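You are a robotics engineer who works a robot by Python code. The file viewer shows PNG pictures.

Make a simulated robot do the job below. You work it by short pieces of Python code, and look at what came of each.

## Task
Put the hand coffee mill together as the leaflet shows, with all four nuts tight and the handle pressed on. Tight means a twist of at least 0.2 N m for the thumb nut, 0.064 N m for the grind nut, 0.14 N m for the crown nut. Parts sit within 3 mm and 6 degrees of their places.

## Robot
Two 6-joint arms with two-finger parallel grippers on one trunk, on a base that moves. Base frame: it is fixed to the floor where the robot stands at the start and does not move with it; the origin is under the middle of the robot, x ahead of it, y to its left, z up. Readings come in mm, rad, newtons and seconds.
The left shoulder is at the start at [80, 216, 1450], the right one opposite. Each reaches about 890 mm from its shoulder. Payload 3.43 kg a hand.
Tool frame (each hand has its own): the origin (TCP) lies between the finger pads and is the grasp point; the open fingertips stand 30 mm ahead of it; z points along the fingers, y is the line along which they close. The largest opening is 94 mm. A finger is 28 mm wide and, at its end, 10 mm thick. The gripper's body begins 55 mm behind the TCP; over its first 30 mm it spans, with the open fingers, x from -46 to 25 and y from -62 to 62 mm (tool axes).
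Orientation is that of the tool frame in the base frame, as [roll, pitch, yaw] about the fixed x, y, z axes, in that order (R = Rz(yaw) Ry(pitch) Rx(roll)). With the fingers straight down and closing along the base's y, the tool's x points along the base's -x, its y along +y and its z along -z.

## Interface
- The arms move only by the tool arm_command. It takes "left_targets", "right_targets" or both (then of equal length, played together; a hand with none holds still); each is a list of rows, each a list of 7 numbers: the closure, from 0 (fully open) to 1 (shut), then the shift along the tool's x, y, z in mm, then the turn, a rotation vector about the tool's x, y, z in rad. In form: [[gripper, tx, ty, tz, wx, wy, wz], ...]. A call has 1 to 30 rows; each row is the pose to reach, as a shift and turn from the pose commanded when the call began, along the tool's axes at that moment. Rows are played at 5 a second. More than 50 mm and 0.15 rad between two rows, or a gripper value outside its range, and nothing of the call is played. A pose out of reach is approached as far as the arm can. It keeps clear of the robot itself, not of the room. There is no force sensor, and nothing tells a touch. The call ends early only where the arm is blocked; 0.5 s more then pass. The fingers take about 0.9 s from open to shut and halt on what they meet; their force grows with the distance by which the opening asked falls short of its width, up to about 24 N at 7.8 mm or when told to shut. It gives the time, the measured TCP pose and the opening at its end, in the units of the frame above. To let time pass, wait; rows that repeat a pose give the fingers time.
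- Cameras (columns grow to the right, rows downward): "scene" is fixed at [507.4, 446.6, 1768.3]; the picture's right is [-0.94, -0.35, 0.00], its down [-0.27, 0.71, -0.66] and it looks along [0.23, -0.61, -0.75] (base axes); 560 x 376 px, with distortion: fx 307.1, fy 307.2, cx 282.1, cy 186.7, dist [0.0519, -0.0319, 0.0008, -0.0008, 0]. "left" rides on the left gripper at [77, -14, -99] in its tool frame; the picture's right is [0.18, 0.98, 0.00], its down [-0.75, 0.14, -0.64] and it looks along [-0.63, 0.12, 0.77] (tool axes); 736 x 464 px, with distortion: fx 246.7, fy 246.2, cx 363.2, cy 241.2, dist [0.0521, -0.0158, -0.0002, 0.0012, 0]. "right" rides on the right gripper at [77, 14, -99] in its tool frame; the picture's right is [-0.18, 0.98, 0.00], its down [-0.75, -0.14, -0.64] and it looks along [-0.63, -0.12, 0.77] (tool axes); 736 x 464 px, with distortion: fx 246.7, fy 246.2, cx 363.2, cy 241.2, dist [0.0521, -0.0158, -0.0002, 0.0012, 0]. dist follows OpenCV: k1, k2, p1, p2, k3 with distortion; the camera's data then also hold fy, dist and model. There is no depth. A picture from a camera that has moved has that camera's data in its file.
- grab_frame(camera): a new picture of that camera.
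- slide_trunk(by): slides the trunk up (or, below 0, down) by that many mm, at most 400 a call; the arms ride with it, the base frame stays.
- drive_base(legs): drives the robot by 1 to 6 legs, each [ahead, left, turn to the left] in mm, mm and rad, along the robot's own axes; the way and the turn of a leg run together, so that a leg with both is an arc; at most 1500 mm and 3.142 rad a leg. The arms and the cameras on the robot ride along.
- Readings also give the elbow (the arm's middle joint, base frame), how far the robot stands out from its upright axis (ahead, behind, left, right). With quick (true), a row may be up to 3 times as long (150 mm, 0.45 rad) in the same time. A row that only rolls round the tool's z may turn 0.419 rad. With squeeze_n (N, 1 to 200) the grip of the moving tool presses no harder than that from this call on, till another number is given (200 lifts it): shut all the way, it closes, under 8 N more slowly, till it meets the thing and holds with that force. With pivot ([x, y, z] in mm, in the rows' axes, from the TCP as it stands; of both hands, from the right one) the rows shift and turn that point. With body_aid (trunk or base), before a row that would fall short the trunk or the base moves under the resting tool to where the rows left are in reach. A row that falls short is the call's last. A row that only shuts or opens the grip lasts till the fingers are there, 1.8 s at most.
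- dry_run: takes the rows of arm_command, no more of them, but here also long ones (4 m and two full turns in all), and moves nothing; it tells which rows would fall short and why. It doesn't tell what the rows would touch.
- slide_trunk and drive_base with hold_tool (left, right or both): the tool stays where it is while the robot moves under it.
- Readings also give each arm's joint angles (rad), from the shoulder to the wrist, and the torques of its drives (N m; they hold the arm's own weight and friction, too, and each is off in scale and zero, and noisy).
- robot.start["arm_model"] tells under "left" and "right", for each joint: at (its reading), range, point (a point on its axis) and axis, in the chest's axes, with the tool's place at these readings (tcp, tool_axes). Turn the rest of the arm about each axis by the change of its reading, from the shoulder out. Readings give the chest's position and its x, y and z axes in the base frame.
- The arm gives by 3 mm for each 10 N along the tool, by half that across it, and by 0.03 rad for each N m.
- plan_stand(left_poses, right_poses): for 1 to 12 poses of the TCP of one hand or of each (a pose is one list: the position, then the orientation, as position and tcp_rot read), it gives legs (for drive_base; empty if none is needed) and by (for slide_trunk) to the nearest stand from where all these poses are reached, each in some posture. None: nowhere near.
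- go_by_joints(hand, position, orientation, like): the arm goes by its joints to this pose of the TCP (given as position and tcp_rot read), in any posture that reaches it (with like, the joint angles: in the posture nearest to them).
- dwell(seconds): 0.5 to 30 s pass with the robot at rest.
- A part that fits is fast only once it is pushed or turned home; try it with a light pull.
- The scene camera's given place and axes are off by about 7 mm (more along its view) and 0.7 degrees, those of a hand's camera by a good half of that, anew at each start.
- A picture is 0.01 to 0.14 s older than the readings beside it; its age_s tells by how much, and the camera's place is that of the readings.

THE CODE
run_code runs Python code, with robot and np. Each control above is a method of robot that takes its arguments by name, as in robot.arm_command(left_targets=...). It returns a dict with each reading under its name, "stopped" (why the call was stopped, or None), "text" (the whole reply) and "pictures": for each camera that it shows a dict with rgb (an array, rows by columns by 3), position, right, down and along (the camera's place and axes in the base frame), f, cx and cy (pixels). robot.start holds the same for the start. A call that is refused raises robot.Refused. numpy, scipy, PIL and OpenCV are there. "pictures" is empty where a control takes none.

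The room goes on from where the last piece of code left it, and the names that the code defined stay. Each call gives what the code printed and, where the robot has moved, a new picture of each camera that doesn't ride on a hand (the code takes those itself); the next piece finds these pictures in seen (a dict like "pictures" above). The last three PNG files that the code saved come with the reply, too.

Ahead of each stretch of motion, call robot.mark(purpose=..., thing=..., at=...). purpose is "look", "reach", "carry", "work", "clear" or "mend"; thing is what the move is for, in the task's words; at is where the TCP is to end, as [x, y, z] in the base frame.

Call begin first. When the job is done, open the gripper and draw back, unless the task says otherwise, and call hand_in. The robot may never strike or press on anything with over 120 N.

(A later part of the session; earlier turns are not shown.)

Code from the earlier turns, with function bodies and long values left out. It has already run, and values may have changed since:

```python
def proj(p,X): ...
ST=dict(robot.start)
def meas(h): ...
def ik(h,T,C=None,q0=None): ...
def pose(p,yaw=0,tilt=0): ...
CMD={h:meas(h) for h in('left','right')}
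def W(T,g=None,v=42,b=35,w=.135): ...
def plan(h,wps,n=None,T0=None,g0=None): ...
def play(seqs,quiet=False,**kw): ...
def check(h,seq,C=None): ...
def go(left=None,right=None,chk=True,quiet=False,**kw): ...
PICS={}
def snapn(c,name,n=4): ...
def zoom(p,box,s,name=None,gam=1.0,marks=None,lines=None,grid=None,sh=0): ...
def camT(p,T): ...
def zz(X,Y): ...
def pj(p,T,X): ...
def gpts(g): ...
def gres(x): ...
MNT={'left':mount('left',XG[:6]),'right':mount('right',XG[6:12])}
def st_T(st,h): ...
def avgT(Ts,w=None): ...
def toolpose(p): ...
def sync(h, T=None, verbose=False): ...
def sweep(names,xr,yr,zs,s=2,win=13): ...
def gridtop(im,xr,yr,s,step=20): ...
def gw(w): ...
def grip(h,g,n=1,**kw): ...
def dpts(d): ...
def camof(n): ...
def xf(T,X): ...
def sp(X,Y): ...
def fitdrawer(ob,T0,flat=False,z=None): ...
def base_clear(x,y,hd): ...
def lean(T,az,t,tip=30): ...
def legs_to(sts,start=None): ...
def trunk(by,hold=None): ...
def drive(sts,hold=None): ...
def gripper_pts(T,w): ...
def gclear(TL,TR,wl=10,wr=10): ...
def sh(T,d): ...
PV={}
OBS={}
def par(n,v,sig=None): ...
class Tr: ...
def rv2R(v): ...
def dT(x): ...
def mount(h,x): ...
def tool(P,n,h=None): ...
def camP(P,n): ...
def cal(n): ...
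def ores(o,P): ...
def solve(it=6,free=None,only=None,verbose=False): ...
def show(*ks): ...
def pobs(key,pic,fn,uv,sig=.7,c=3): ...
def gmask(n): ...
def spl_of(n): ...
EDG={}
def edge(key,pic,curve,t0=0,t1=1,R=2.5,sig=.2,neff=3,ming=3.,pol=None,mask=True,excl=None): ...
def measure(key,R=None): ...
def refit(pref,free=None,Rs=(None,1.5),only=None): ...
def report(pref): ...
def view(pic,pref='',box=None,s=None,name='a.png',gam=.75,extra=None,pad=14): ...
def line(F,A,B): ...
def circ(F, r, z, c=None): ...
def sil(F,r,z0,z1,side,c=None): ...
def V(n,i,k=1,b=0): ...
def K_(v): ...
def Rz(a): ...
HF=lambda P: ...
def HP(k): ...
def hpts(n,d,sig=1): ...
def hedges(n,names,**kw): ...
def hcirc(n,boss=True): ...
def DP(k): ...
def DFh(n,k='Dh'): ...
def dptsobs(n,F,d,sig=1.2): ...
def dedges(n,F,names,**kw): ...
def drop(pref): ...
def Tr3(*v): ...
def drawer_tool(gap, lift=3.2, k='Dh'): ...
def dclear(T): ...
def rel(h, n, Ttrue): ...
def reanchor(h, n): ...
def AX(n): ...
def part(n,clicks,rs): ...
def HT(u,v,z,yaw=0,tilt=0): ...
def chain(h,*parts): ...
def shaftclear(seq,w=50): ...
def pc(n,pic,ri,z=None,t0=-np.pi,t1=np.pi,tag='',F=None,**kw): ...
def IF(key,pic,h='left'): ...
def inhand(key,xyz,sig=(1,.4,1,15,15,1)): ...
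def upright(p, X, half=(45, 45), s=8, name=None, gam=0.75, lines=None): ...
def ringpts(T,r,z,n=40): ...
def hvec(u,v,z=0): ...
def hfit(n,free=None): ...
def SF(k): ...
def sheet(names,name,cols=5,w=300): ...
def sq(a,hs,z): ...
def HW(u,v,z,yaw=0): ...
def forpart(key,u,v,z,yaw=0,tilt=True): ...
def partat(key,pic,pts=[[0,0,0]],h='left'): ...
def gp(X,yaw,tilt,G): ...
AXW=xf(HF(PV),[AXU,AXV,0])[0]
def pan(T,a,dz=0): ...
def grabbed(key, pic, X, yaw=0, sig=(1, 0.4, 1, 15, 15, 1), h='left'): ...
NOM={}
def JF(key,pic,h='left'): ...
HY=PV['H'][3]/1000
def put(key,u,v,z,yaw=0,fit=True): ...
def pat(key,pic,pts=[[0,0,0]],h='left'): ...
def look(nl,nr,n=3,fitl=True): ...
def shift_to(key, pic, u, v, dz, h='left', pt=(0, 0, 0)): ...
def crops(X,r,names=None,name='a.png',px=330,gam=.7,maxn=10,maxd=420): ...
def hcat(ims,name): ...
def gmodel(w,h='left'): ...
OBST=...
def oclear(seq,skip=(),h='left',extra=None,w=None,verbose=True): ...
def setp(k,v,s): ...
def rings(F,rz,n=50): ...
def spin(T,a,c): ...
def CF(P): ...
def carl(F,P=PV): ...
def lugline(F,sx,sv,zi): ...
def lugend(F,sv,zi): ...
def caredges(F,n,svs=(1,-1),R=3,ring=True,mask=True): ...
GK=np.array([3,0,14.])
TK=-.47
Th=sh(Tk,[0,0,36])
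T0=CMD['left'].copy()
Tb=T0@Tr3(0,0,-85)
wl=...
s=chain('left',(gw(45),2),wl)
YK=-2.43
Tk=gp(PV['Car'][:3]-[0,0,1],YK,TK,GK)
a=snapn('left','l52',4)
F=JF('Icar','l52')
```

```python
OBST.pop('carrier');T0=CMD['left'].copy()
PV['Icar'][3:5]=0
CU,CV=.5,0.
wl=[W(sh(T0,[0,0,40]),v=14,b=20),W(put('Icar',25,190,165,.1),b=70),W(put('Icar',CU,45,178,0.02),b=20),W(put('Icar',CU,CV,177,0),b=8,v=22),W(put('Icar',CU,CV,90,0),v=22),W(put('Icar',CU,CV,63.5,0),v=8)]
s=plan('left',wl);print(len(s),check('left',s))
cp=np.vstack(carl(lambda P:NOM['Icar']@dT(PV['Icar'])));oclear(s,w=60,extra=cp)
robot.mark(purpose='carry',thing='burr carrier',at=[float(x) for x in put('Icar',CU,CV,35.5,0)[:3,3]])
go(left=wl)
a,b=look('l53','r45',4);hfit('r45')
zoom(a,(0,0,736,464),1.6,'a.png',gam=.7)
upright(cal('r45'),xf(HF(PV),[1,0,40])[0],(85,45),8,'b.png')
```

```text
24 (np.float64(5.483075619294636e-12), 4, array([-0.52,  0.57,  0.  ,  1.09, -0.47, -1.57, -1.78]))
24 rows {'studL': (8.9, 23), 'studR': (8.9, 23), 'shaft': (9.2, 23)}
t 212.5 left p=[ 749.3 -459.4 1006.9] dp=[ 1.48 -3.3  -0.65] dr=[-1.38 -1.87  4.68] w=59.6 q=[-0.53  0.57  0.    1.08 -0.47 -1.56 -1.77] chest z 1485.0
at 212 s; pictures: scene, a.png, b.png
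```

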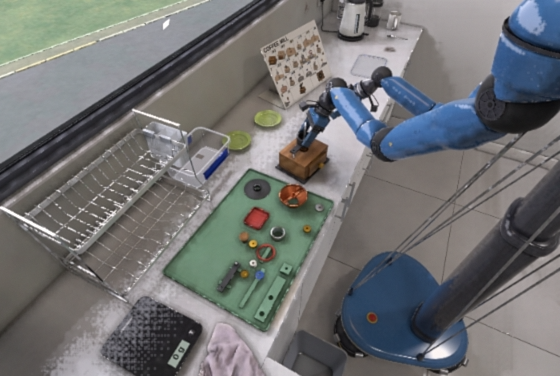

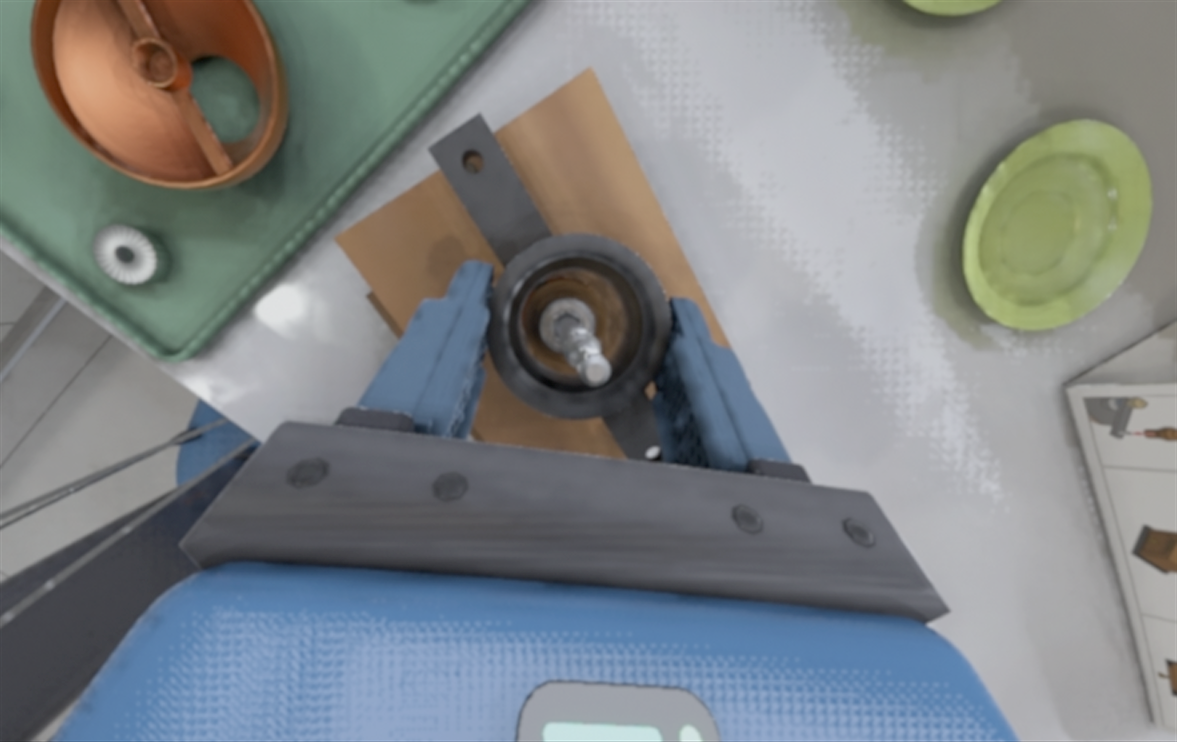

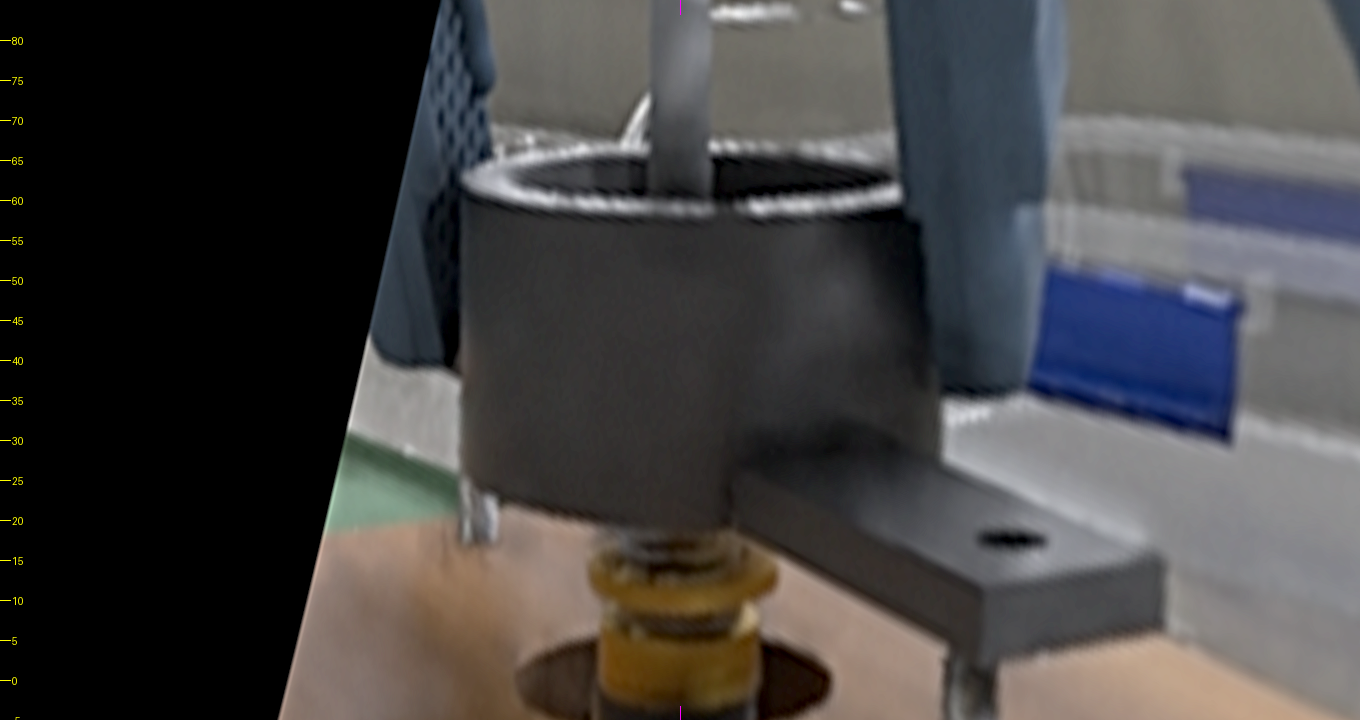

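```python
def hfit2(n):
    edge(f'He_{n}_a',n,line(HF,HP('FL'),HP('BL')),.03,.36,R=4);edge(f'He_{n}_b',n,line(HF,HP('FL'),HP('BL')),.72,.97,R=4)
    edge(f'He_{n}_c',n,line(HF,HP('BL'),HP('BR')),.03,.6,R=4);edge(f'He_{n}_d',n,line(HF,HP('FL'),HP('FR')),.03,.35,R=4)
    refit('He_'+n+'_',free=['d_'+n+'l'])
def carside(F,n,R=3):
    edge(f'Ca_{n}_top',n,circ(F,V('Cs',0),K_(0)),-1.4,1.0,R=R,mask=False)
    edge(f'Ca_{n}_s',n,sil(F,V('Cs',0),K_(-27),K_(-34),-1),R=R,mask=False);edge(f'Ca_{n}_s2',n,sil(F,V('Cs',0),K_(-28),K_(-34),1),R=R,mask=False)
    edge(f'Ca_{n}_lb',n,lugline(F,-1,-1,2),R=R,mask=False);edge(f'Ca_{n}_lt',n,lugline(F,1,-1,5),R=R,mask=False);edge(f'Ca_{n}_eb',n,lugend(F,-1,2),R=R,mask=False);edge(f'Ca_{n}_et',n,lugend(F,-1,5),R=R,mask=False)
    edge(f'Ca_{n}_ev',n,line(F,lambda P:[P['Cs'][4],-P['Cs'][3],P['Cs'][5]-1],lambda P:[P['Cs'][4],-P['Cs'][3],P['Cs'][2]+1]),R=R,mask=False)
    edge(f'Ca_{n}_h',n,circ(F,V('Cs',7),V('Cs',5),c=lambda P:(0,-P['Cs'][6])),-np.pi,np.pi,R=2,mask=False)
def carfit(nl,nr):
    hfit2(nl);F=JF('Icar',nl);caredges(F,nl,R=3,mask=False)
    for k in ('l-11','e-1'): EDG.pop(f'Ca_{nl}_{k}');OBS.pop(f'Ca_{nl}_{k}',None)
    refit('Ca_'+nl,free=['Icar'],only=lambda k:k.startswith('Ca_'+nl));carside(F,nr,R=4)
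    refit(('Ca_'+nl,'Ca_'+nr),free=['Icar','d_'+nl+'l','d_'+nr+'r'],Rs=(None,2,1.5),only=lambda k:nl in k or nr in k)
    show('Icar','d_'+nl+'l','d_'+nr+'r');report('Ca_'+nl);report('Ca_'+nr);report('He_'+nl)
    X=pat('Icar',nl,[[0,66,-35.4],[0,-66,-35.4],[0,0,-35.4]]);print('studs',PV['SL'],PV['SR']);return X
X=carfit('l53','r45')
view('l53','',name='a.png',gam=.6,s=4.5,extra=[circ(SF('SL'),K_(2.4),K_(0))(PV,camP(PV,'l53'),np.linspace(0,6.2,16)),circ(SF('Stop'),V('Rtop',0),K_(0))(PV,camP(PV,'l53'),np.linspace(0,6.2,16))]);view('r45','Ca_',name='b.png',gam=.6)
```

```text
Icar [ 1.02  0.64 -0.36 -5.03  7.19 -4.36] +- [0.07 0.06 0.12 1.36 2.45 0.86]
d_l53l [ 0.81  0.25 -1.5  -0.33  0.58 -0.47] +- [0.13 0.12 0.18 1.13 1.25 0.85]
d_r45r [-0.5   0.24  0.75  0.43  0.66 -0.14] +- [0.26 0.18 0.28 1.03 1.1  1.06]
Ca_l53_o:41 -0.09/0.50 | Ca_l53_i:27 -0.23/0.54 | Ca_l53_l11:50 +0.29/0.24 | Ca_l53_l1-1:50 -0.30/0.16 | Ca_l53_e1:23 -0.05/0.05 | Ca_l53_h1:26 -0.89/0.19 | Ca_l53_l-1-1:21 +0.51/0.22 | Ca_l53_h-1:18 -0.69/0.53
Ca_r45_top:49 -0.21/0.34 | Ca_r45_s:6 -0.23/0.13 | Ca_r45_s2:6 +0.42/0.08 | Ca_r45_lb:31 +0.33/0.09 | Ca_r45_lt:28 -0.31/0.30 | Ca_r45_eb:19 -0.18/0.11 | Ca_r45_et:19 +0.02/0.28 | Ca_r45_ev:6 -0.29/0.10 | Ca_r45_h:17 -0.10/0.29
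He_l53_a:41 +0.11/0.16 | He_l53_b:33 -0.05/0.10 | He_l53_c:50 -0.12/0.18 | He_l53_d:30 +0.12/0.21
Icar l53 [[2.72, 63.86, 27.15], [3.4, -68.13, 27.71], [3.06, -2.14, 27.43]] tilt [3. 4.] yaw 0.005
studs [ 0.47 65.48 23.22] [  0.28 -65.65  24.2 ]
at 212 s; pictures: a.png, b.png
```

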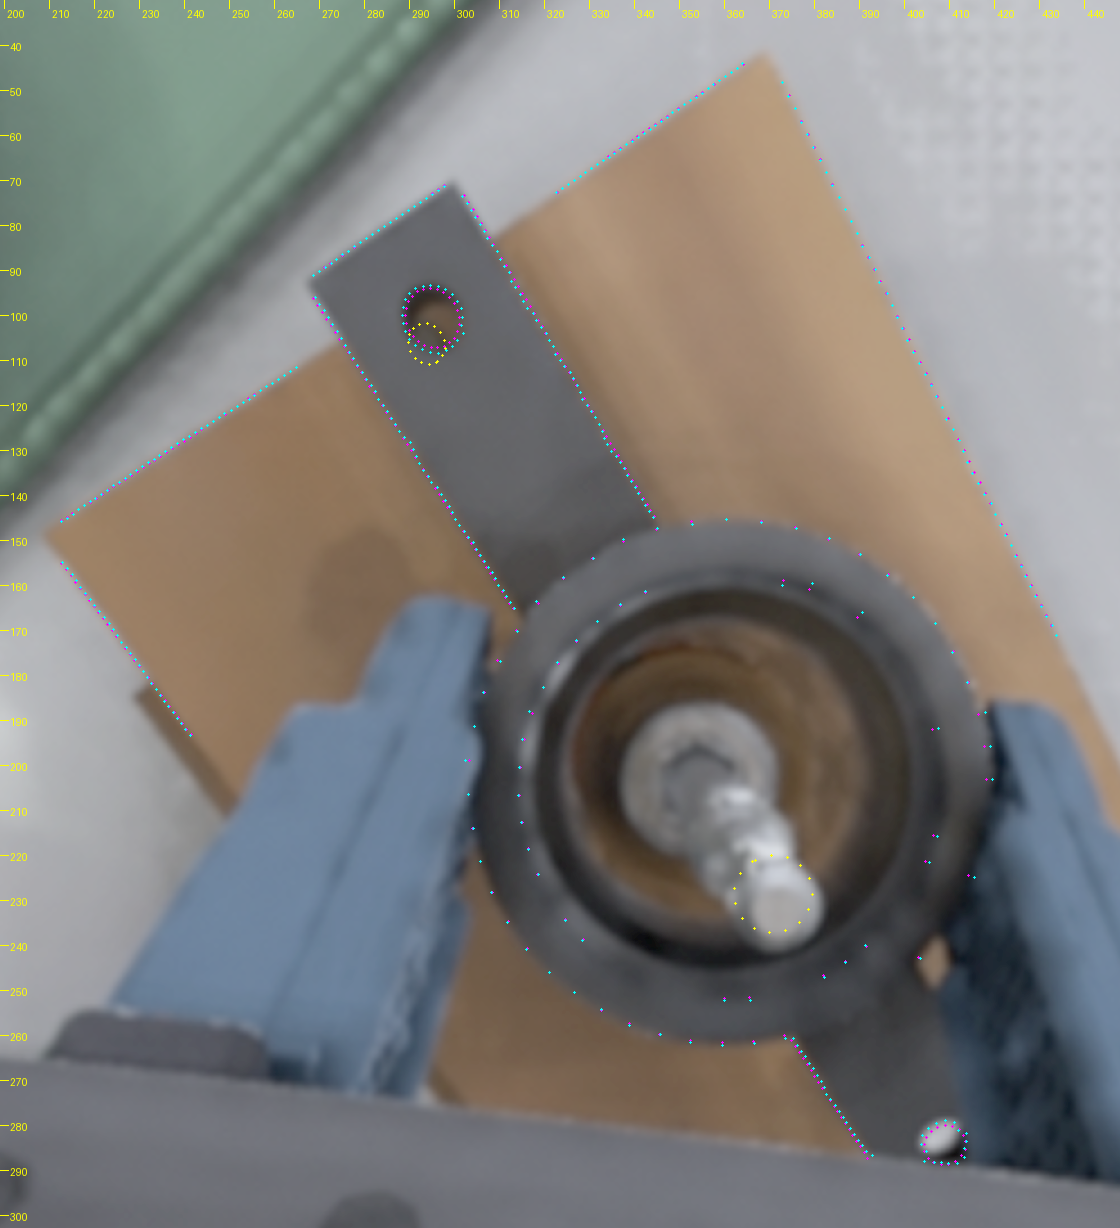

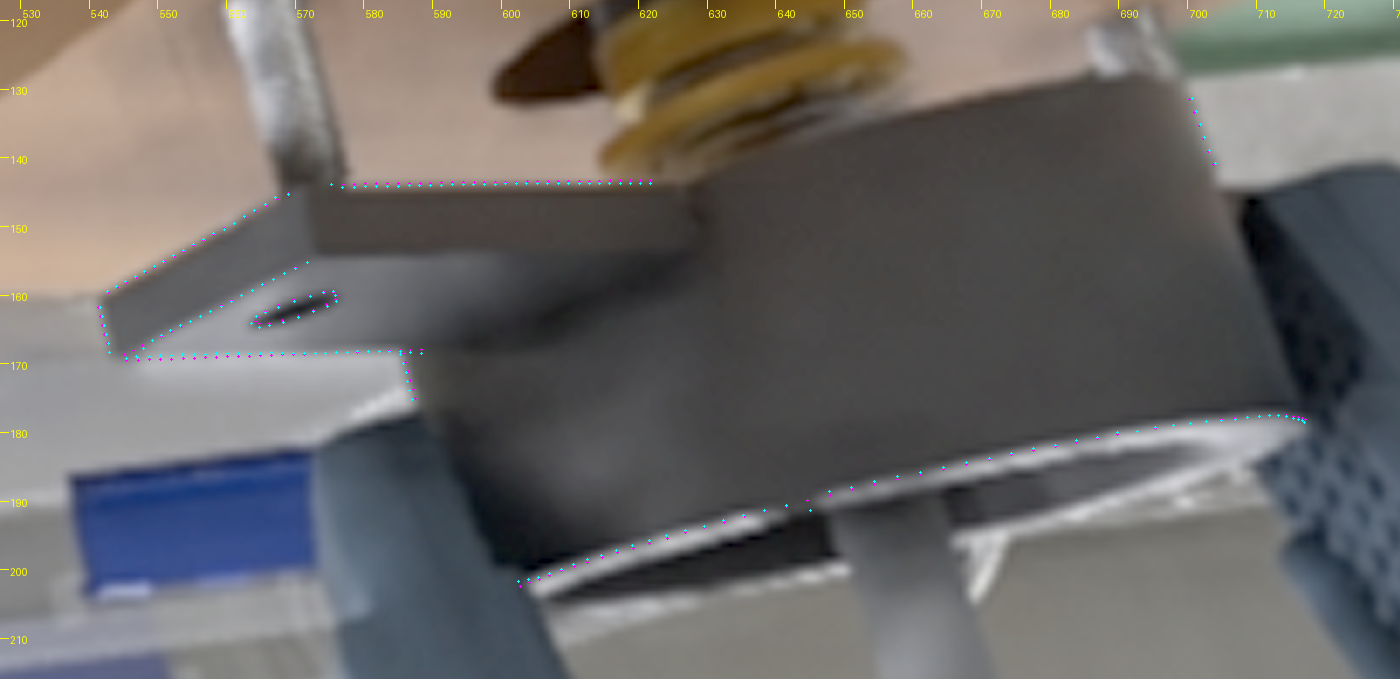

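```python
reanchor('left','l53')
T1=spin(shift_to('Icar','l53',.55,-.05,-1.0,pt=(0,0,-35.4)),-.006,AXW)
go(left=[W(T1,v=2)])
a,b=look('l54','r46',4);hfit('r46');X=carfit('l54','r46')
C=camP(PV,'l54')
hcat([view('l54','Ca_l54_h1',name=None,gam=.6,s=14,extra=[circ(SF('SL'),K_(2.4),K_(0))(PV,C,np.linspace(0,6.2,16))]),upright(cal('r46'),xf(HF(PV),[.3,-65.6,24])[0],(20,20),14)],'a.png')
```

```text
t 213.2 left p=[ 747.3 -456.4 1006.6] dp=[-0.54 -0.26  0.11] dr=[-3.85  1.52 -3.97] w=59.6 q=[-0.53  0.56  0.    1.1  -0.46 -1.56 -1.78] chest z 1485.0
Icar [ 1.01  0.61 -0.4  -3.85  5.67 -5.22] +- [0.07 0.07 0.13 1.35 2.43 0.85]
d_l54l [-0.38  0.73 -1.28 -0.31  0.15 -0.47] +- [0.13 0.12 0.18 1.14 1.25 0.85]
d_r46r [-0.31 -0.05  0.16 -0.13  0.44 -0.8 ] +- [0.26 0.18 0.28 1.03 1.09 1.04]
Ca_l54_o:41 -0.13/0.48 | Ca_l54_i:23 -0.27/0.64 | Ca_l54_l11:50 +0.36/0.31 | Ca_l54_l1-1:50 -0.19/0.14 | Ca_l54_e1:23 -0.09/0.04 | Ca_l54_h1:22 -0.69/0.46 | Ca_l54_l-1-1:22 +0.50/0.32 | Ca_l54_h-1:18 -0.62/0.47
Ca_r46_top:48 -0.08/0.19 | Ca_r46_s:6 -0.07/0.05 | Ca_r46_s2:6 +0.13/0.05 | Ca_r46_lb:31 +0.35/0.19 | Ca_r46_lt:26 -0.02/0.13 | Ca_r46_eb:20 -0.26/0.26 | Ca_r46_et:19 -0.04/0.36 | Ca_r46_ev:6 -0.33/0.04 | Ca_r46_h:17 +0.01/0.32
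He_l54_a:41 +0.11/0.11 | He_l54_b:33 -0.07/0.20 | He_l54_c:50 -0.09/0.17 | He_l54_d:28 +0.12/0.19
Icar l54 [[0.67, 65.43, 26.46], [0.06, -66.57, 27.25], [0.36, -0.57, 26.86]] tilt [3. 6.] yaw -0.005
studs [ 0.47 65.48 23.22] [  0.28 -65.65  24.2 ]
at 213 s; pictures: scene, a.png
```

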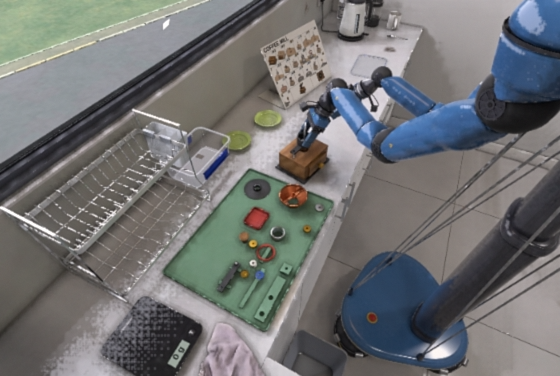

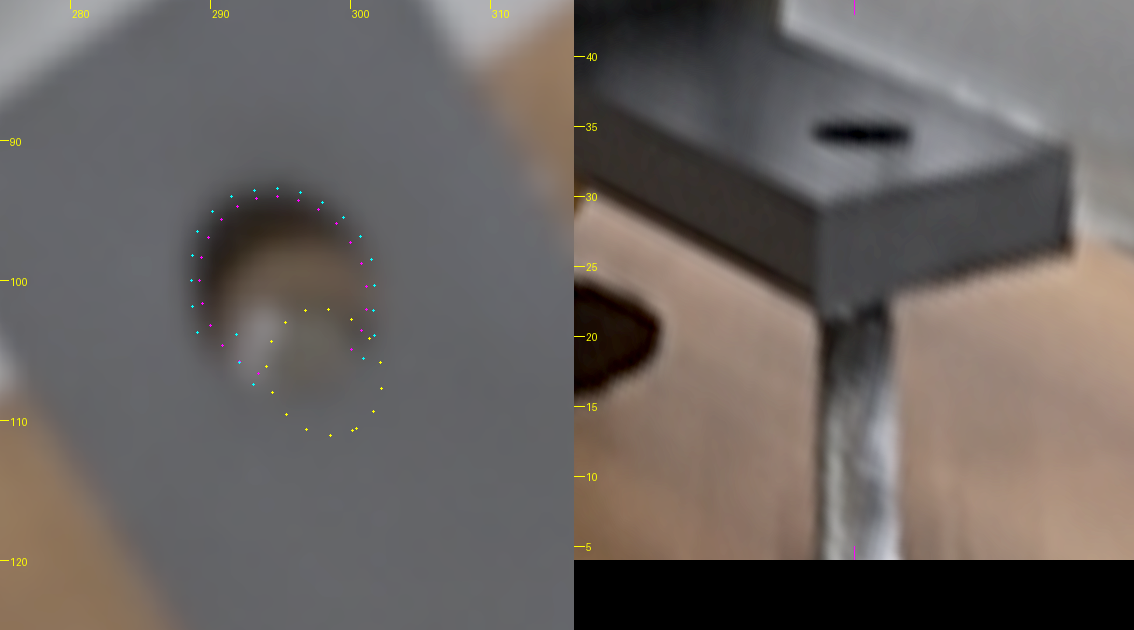

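```python
reanchor('left','l54')
T1=spin(shift_to('Icar','l54',.45,-.25,-9,pt=(0,0,-35.4)),.002,AXW)
go(left=[W(T1,v=2.5)])
dz=meas('left')[2,3]-CMD['left'][2,3];print(dz)
if dz<3.2:
    go(left=[W(sh(T1,[0,0,-20.3]),v=6)])
a,b=look('l55','r47',3);hfit('r47');hfit2('l55');pat('Icar','l55',[[0,66,-35.4],[0,-66,-35.4],[0,0,-35.4]])
zoom(a,(200,30,480,310),3.5,'a.png',gam=.7)
upright(cal('r47'),xf(HF(PV),[1,0,15])[0]+np.array([.7,-.7,0])*15,(55,45),11,'b.png')
```

```text
t 214.5 left p=[ 747.4 -456.2  996.2] dp=[-0.33 -0.01 -1.78] dr=[ 0.14  0.25 -1.99] w=59.6 q=[-0.52  0.56  0.    1.07 -0.46 -1.54 -1.77] chest z 1485.0
-1.7824671813391433
t 215.7 left p=[ 747.1 -456.4  979.5] dp=[-0.63 -0.21  1.82] dr=[ 1.93 -6.79 -1.99] w=59.6 q=[-0.53  0.57  0.    1.   -0.47 -1.48 -1.74] chest z 1485.8
Icar l55 [[1.04, 66.48, 0.48], [0.81, -65.52, 0.48], [0.92, 0.48, 0.48]] tilt [-3. -0.] yaw -0.002
at 216 s; pictures: scene, a.png, b.png
```

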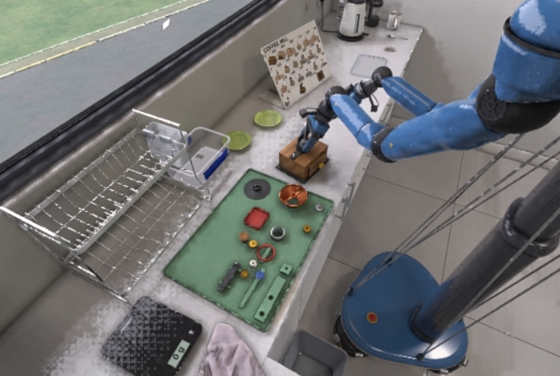

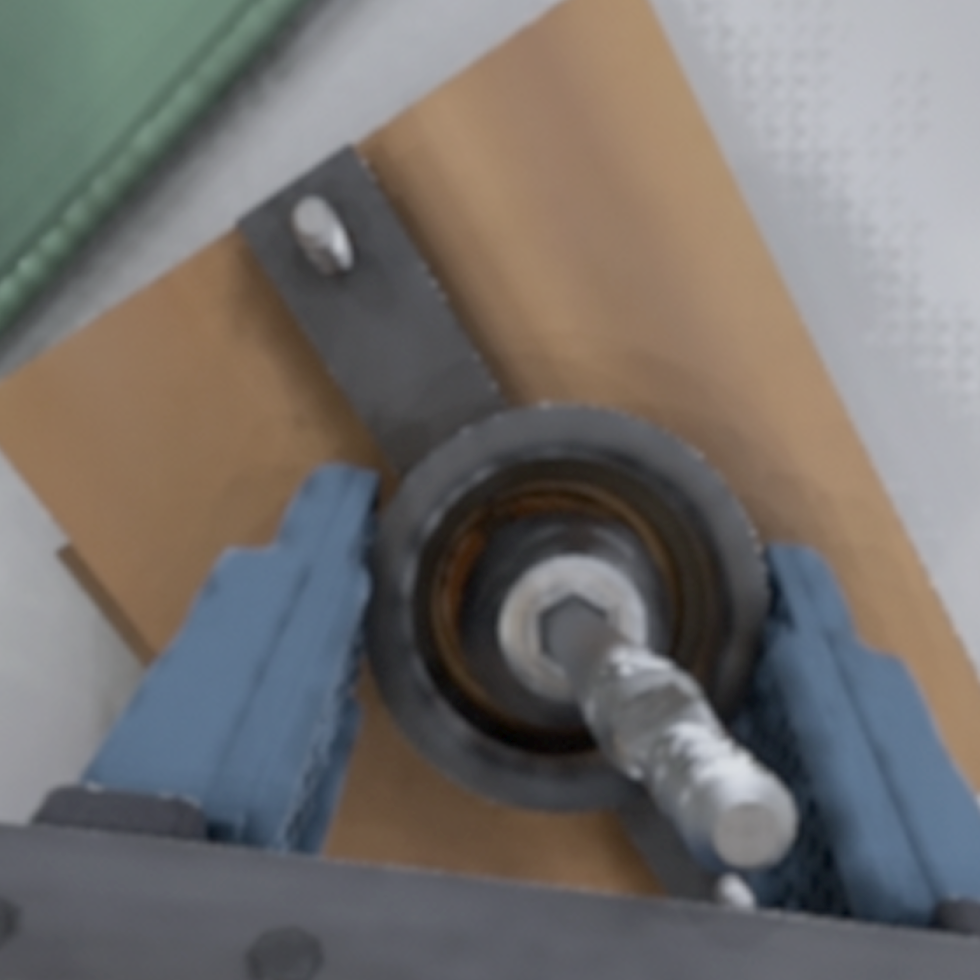

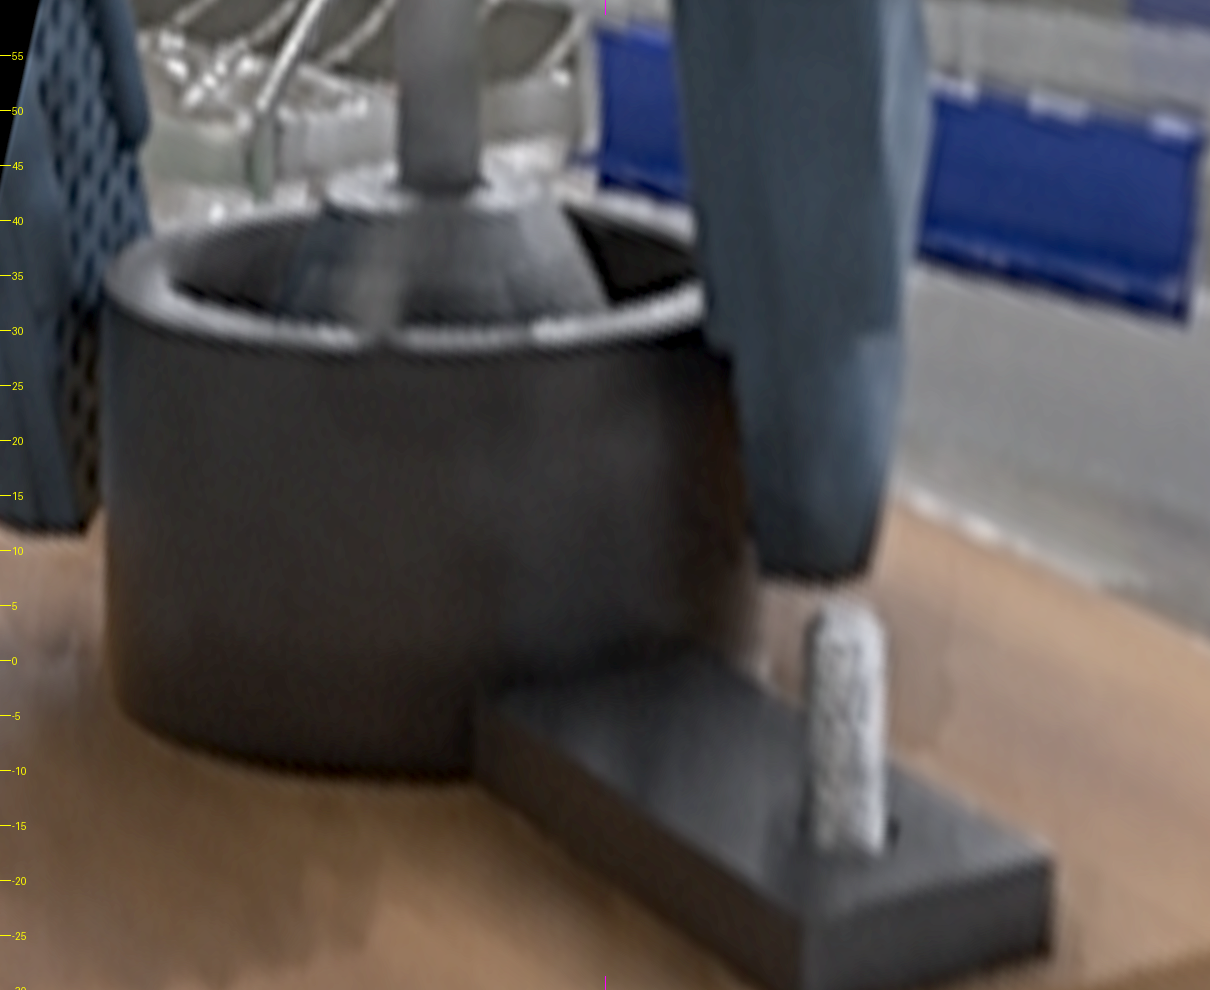

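```python
def tl(a,b,n=20): return np.linspace(np.array(a,float),np.array(b,float),n)
T=tool(PV,'l55');w=59.6/2
L=[np.vstack([tl([23.4,s*47.6,-54.2],[23.4,s*47.6,-63]) for s in(1,-1)]+[tl([23.4,-47.6,-54.2],[23.4,47.6,-54.2],40)]),
   np.vstack([tl([25,s*48,-63],[25,s*48,-100],30) for s in(1,-1)]),
   np.vstack([tl([25,s*54,-63],[25,s*54,-100],30) for s in(1,-1)]),
   np.vstack([np.vstack([tl([14,s*(w+10),30],[14,s*(w+10),8]),tl([14,s*(w+10),8],[14,s*(w+17),8],6),tl([14,s*(w+17),8],[14,s*(w+17),-50]),tl([14,s*w,30],[14,s*w,-50])]) for s in (1,-1)])]
zoom(PICS['l55'],(0,100,736,464),2.2,'a.png',gam=.7,lines=[proj(cal('l55'),xf(T,l)) for l in L])
zoom(PICS['r47'],(520,100,736,464),3.2,'b.png',gam=.7,lines=[proj(cal('r47'),xf(T,l)) for l in L])
T=tool(PV,'l30');w=PICS['l30']['st']['left_opening']/2 if 'left_opening' in PICS['l30']['st'] else None
print([k for k in ST.keys()])
```

```text
['stopped', 'text', 'time', 'left_position', 'left_tcp_rot', 'left_width', 'left_joint angles', 'left_joint torques', 'left_elbow', 'right_position', 'right_tcp_rot', 'right_width', 'right_joint angles', 'right_joint torques', 'right_elbow', 'trunk travel left (down, up)', 'robot x, y, heading', 'stands out', 'chest position', 'chest axes', 'pictures', 'arm_model', "left joints allow a turn about the tool's z of", "right joints allow a turn about the tool's z of", 'taken']
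at 216 s; pictures: a.png, b.png
```

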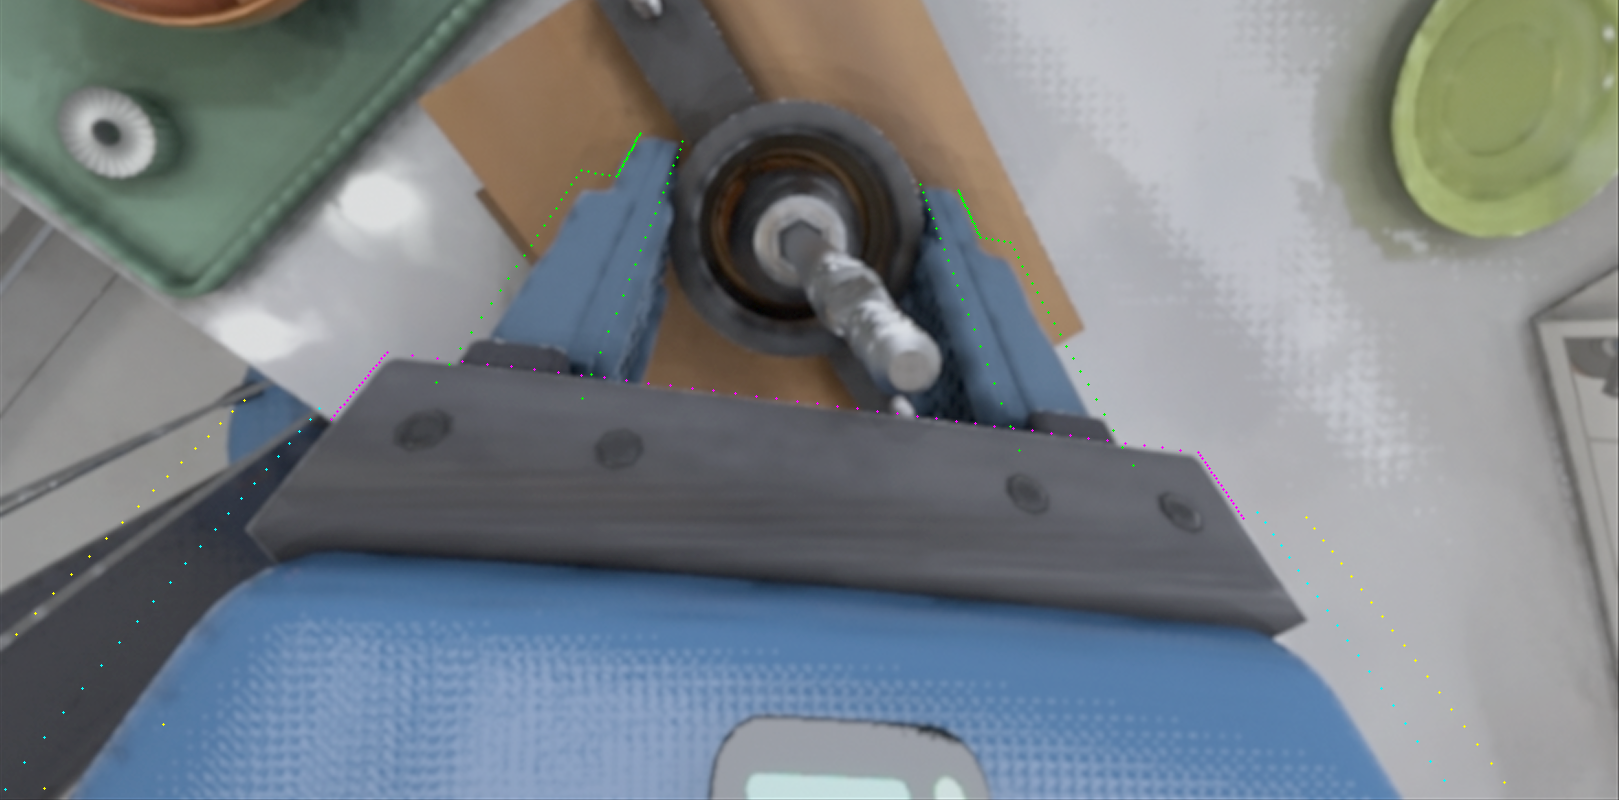

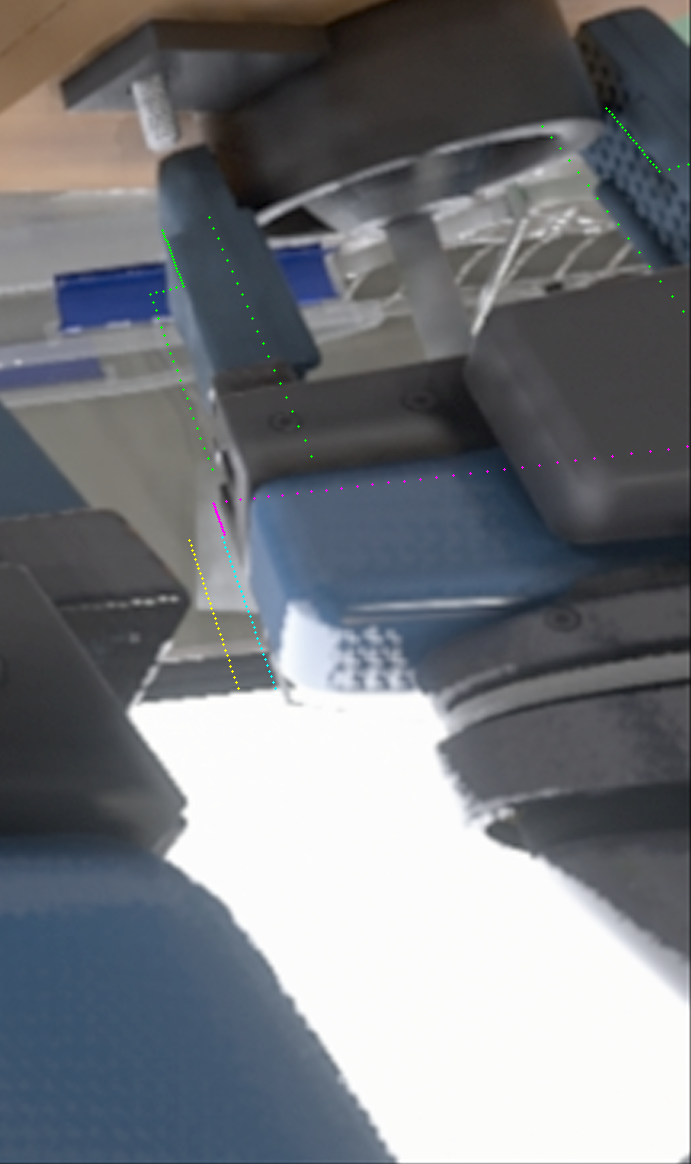

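```python
def gmodel(w,h='left'):
    P=[]
    for s_ in (-1,1):
        for z in np.r_[30:-56:-4]:
            th=10 if z>2 else 15.5
            for x in np.linspace(-14,14,8):
                for y in (0,th/2,th):
                    if abs(x)==14 or y!=th/2 or z==30: P.append([x,s_*(w/2+y),z])
    for x in np.linspace(-24,24,9):
        for y in np.linspace(-48,48,17): P.append([x,y,-54])
    for z in (-62,-70,-78,-86,-100,-115):
        for y in np.linspace(-48,48,17): P+=[[24,y,z],[-24,y,z]]
        for x in np.linspace(-24,24,9): P+=[[x,48,z],[x,-48,z]]
        for y in np.linspace(-22,22,9): P+=[[-46,y,z],[-35,y,z]]
    for t in np.linspace(0,6.28,30): P+=[[44*np.cos(t),44*np.sin(t),-118],[46*np.cos(t),46*np.sin(t),-150]]
    M=MNT[h]
    for a in(-20,0,20):
        for b in(-15,0,15):
            for c in(2,-25): P.append(xf(M,[a,b,c])[0])
    return np.array(P,float)
OBST['mcar']=(AXW[0],AXW[1],29.8,934.9+35.5)
YN=-.6;GN=np.array([0,0,16.])
Tn=gp(PV['PnutB'],YN,0,GN);Th=sh(Tn,[0,0,32])
reanchor('left','l55');T0=CMD['left'].copy();Tb=T0@Tr3(0,0,-80)
wl=[W(Tb,v=25,b=20),W(pose([675,-385,1035],-2.15,-.35),g=gw(60),b=50),W(sh(Th,[0,-15,40]),g=gw(40),b=35),W(Th,g=gw(40),v=18)]
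s=chain('left',(gw(72),2),wl);print(check('left',s),ik('left',Tn,q0=[.1,.1,0,1.4,0,-1.6,-.5]));oclear(s);oclear([(Tn,gw(38))])
robot.mark(purpose='reach',thing='thumb nut',at=[float(x) for x in Tn[:3,3]])
assert check('left',s)[0]<1 and oclear(s[3:],verbose=False)>4
play({'left':s})
a=snapn('left','l56',3);b=snapn('right','r48',4);hfit('r48');tool(PV,'l56');show('d_r48r')
zoom(a,(0,0,736,464),1.6,'a.png',gam=.7,lines=[proj(cal('l56'),l) for l in rings(AX('PnutB'),((12.6,0),(12.6,-17.5)))])
upright(cal('r48'),xf(HF(PV),[1,0,62])[0],(45,75),8,'b.png')
```

```text
(np.float64(1.1338933947162355e-09), 11, array([ 0.2 , -0.07,  0.  ,  1.76,  0.  , -1.69, -0.46])) (array([ 0.2 , -0.07,  0.  ,  1.65,  0.  , -1.59, -0.46]), np.float64(1.680209955157286e-13))
24 rows {'shaft': (5.9, 6), 'mcar': (6.2, 2), 'housing': (12.5, 0), 'nutB': (18.3, 23)}
1 rows {'nutB': (6.1, 0)}
t 221.1 left p=[ 637.2 -133.4  915.3] dp=[-1.56  2.76 -2.52] dr=[-1.8   7.28  1.42] w=40.6 q=[ 0.2  -0.07  0.    1.75  0.   -1.69 -0.46] chest z 1485.7
d_r48r [-0.55  0.42 -0.28 -0.4  -0.14  0.61] +- [0.31 0.29 0.42 1.27 1.11 1.22]
at 221 s; pictures: scene, a.png, b.png
```

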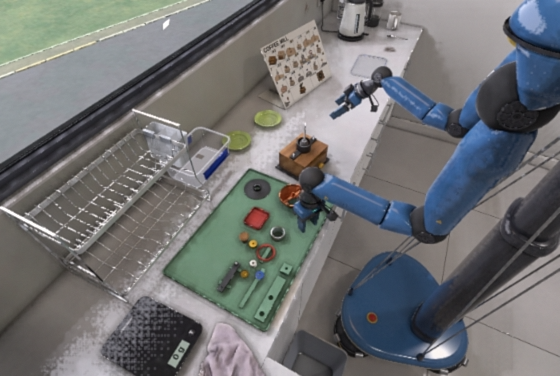

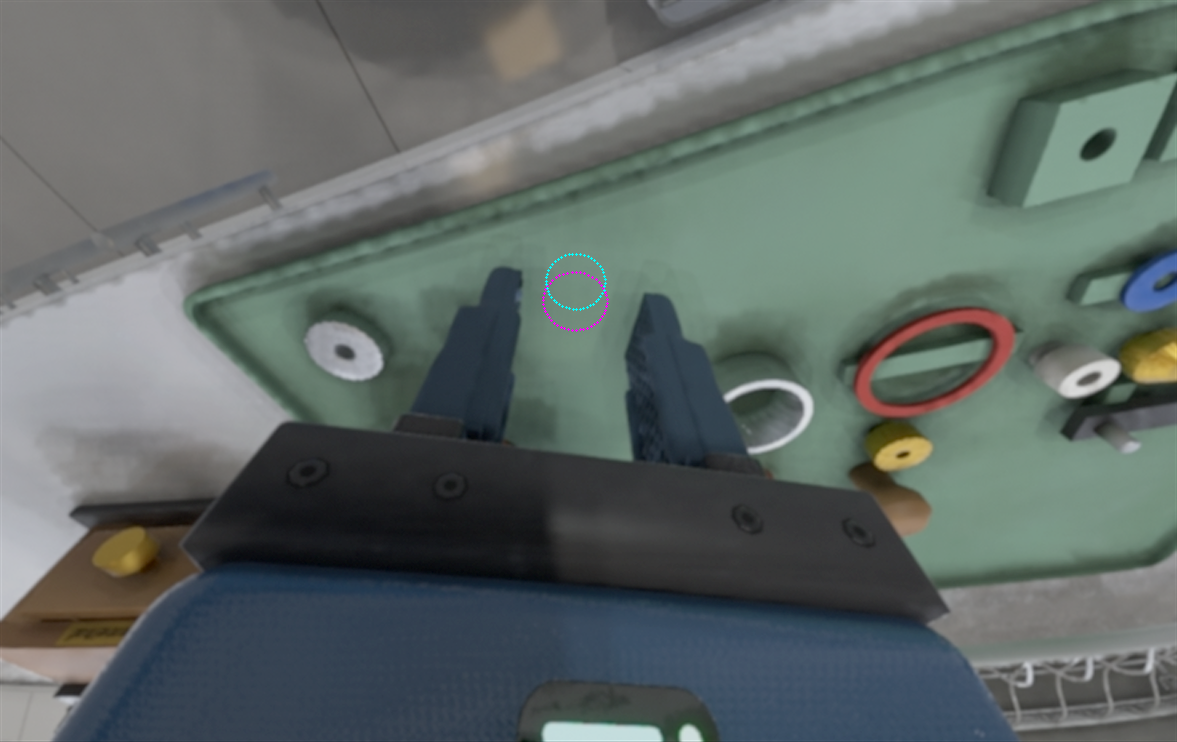

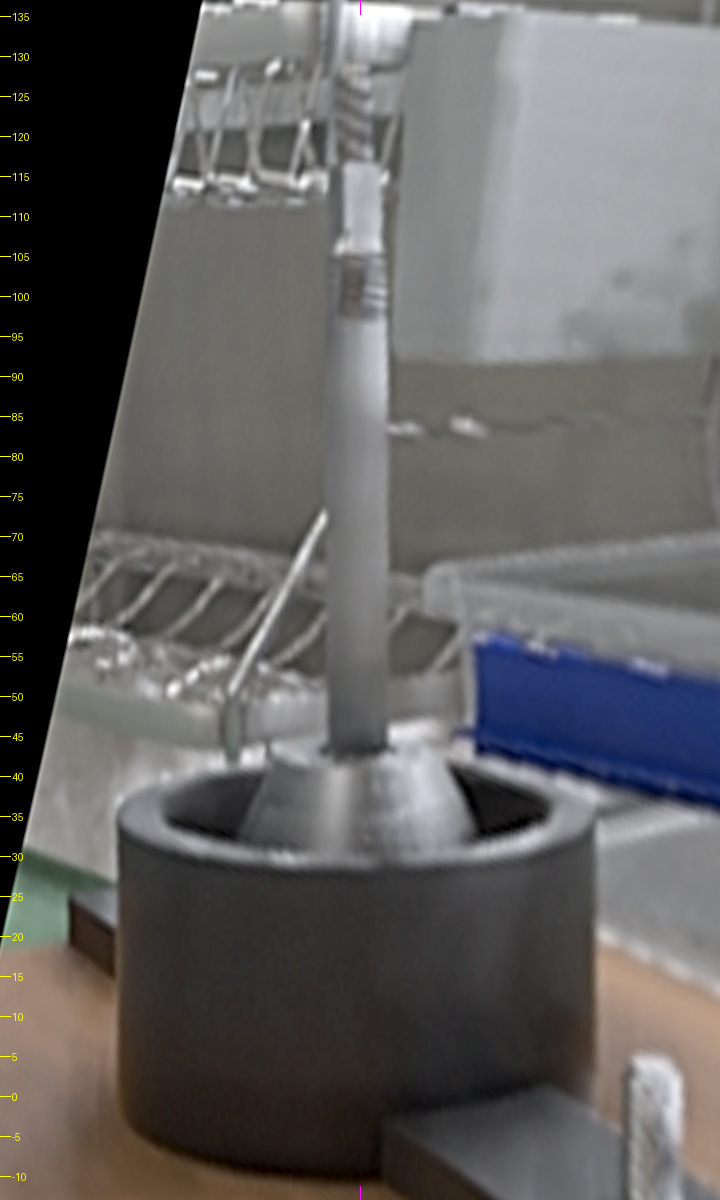

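```python
s13=snapn('scene','s13',4)
ims=[]
for n in ('s12','s13'):
    ims.append(zoom(PICS[n],(240,160,350,290),7,None,gam=.8,marks=proj(PICS[n],PV['PnutB'])))
hcat(ims,'a.png')
crops(PV['PnutB'],45,names=['l41','l42','l43','l46','l47','l48','l49','l53','l55','l56'],name='b.png')
a2=snapn('left','l57',2);zoom(a2,(0,0,736,464),1.6,'c.png',gam=.7)
```

```text
at 221 s; pictures: a.png, b.png, c.png
```

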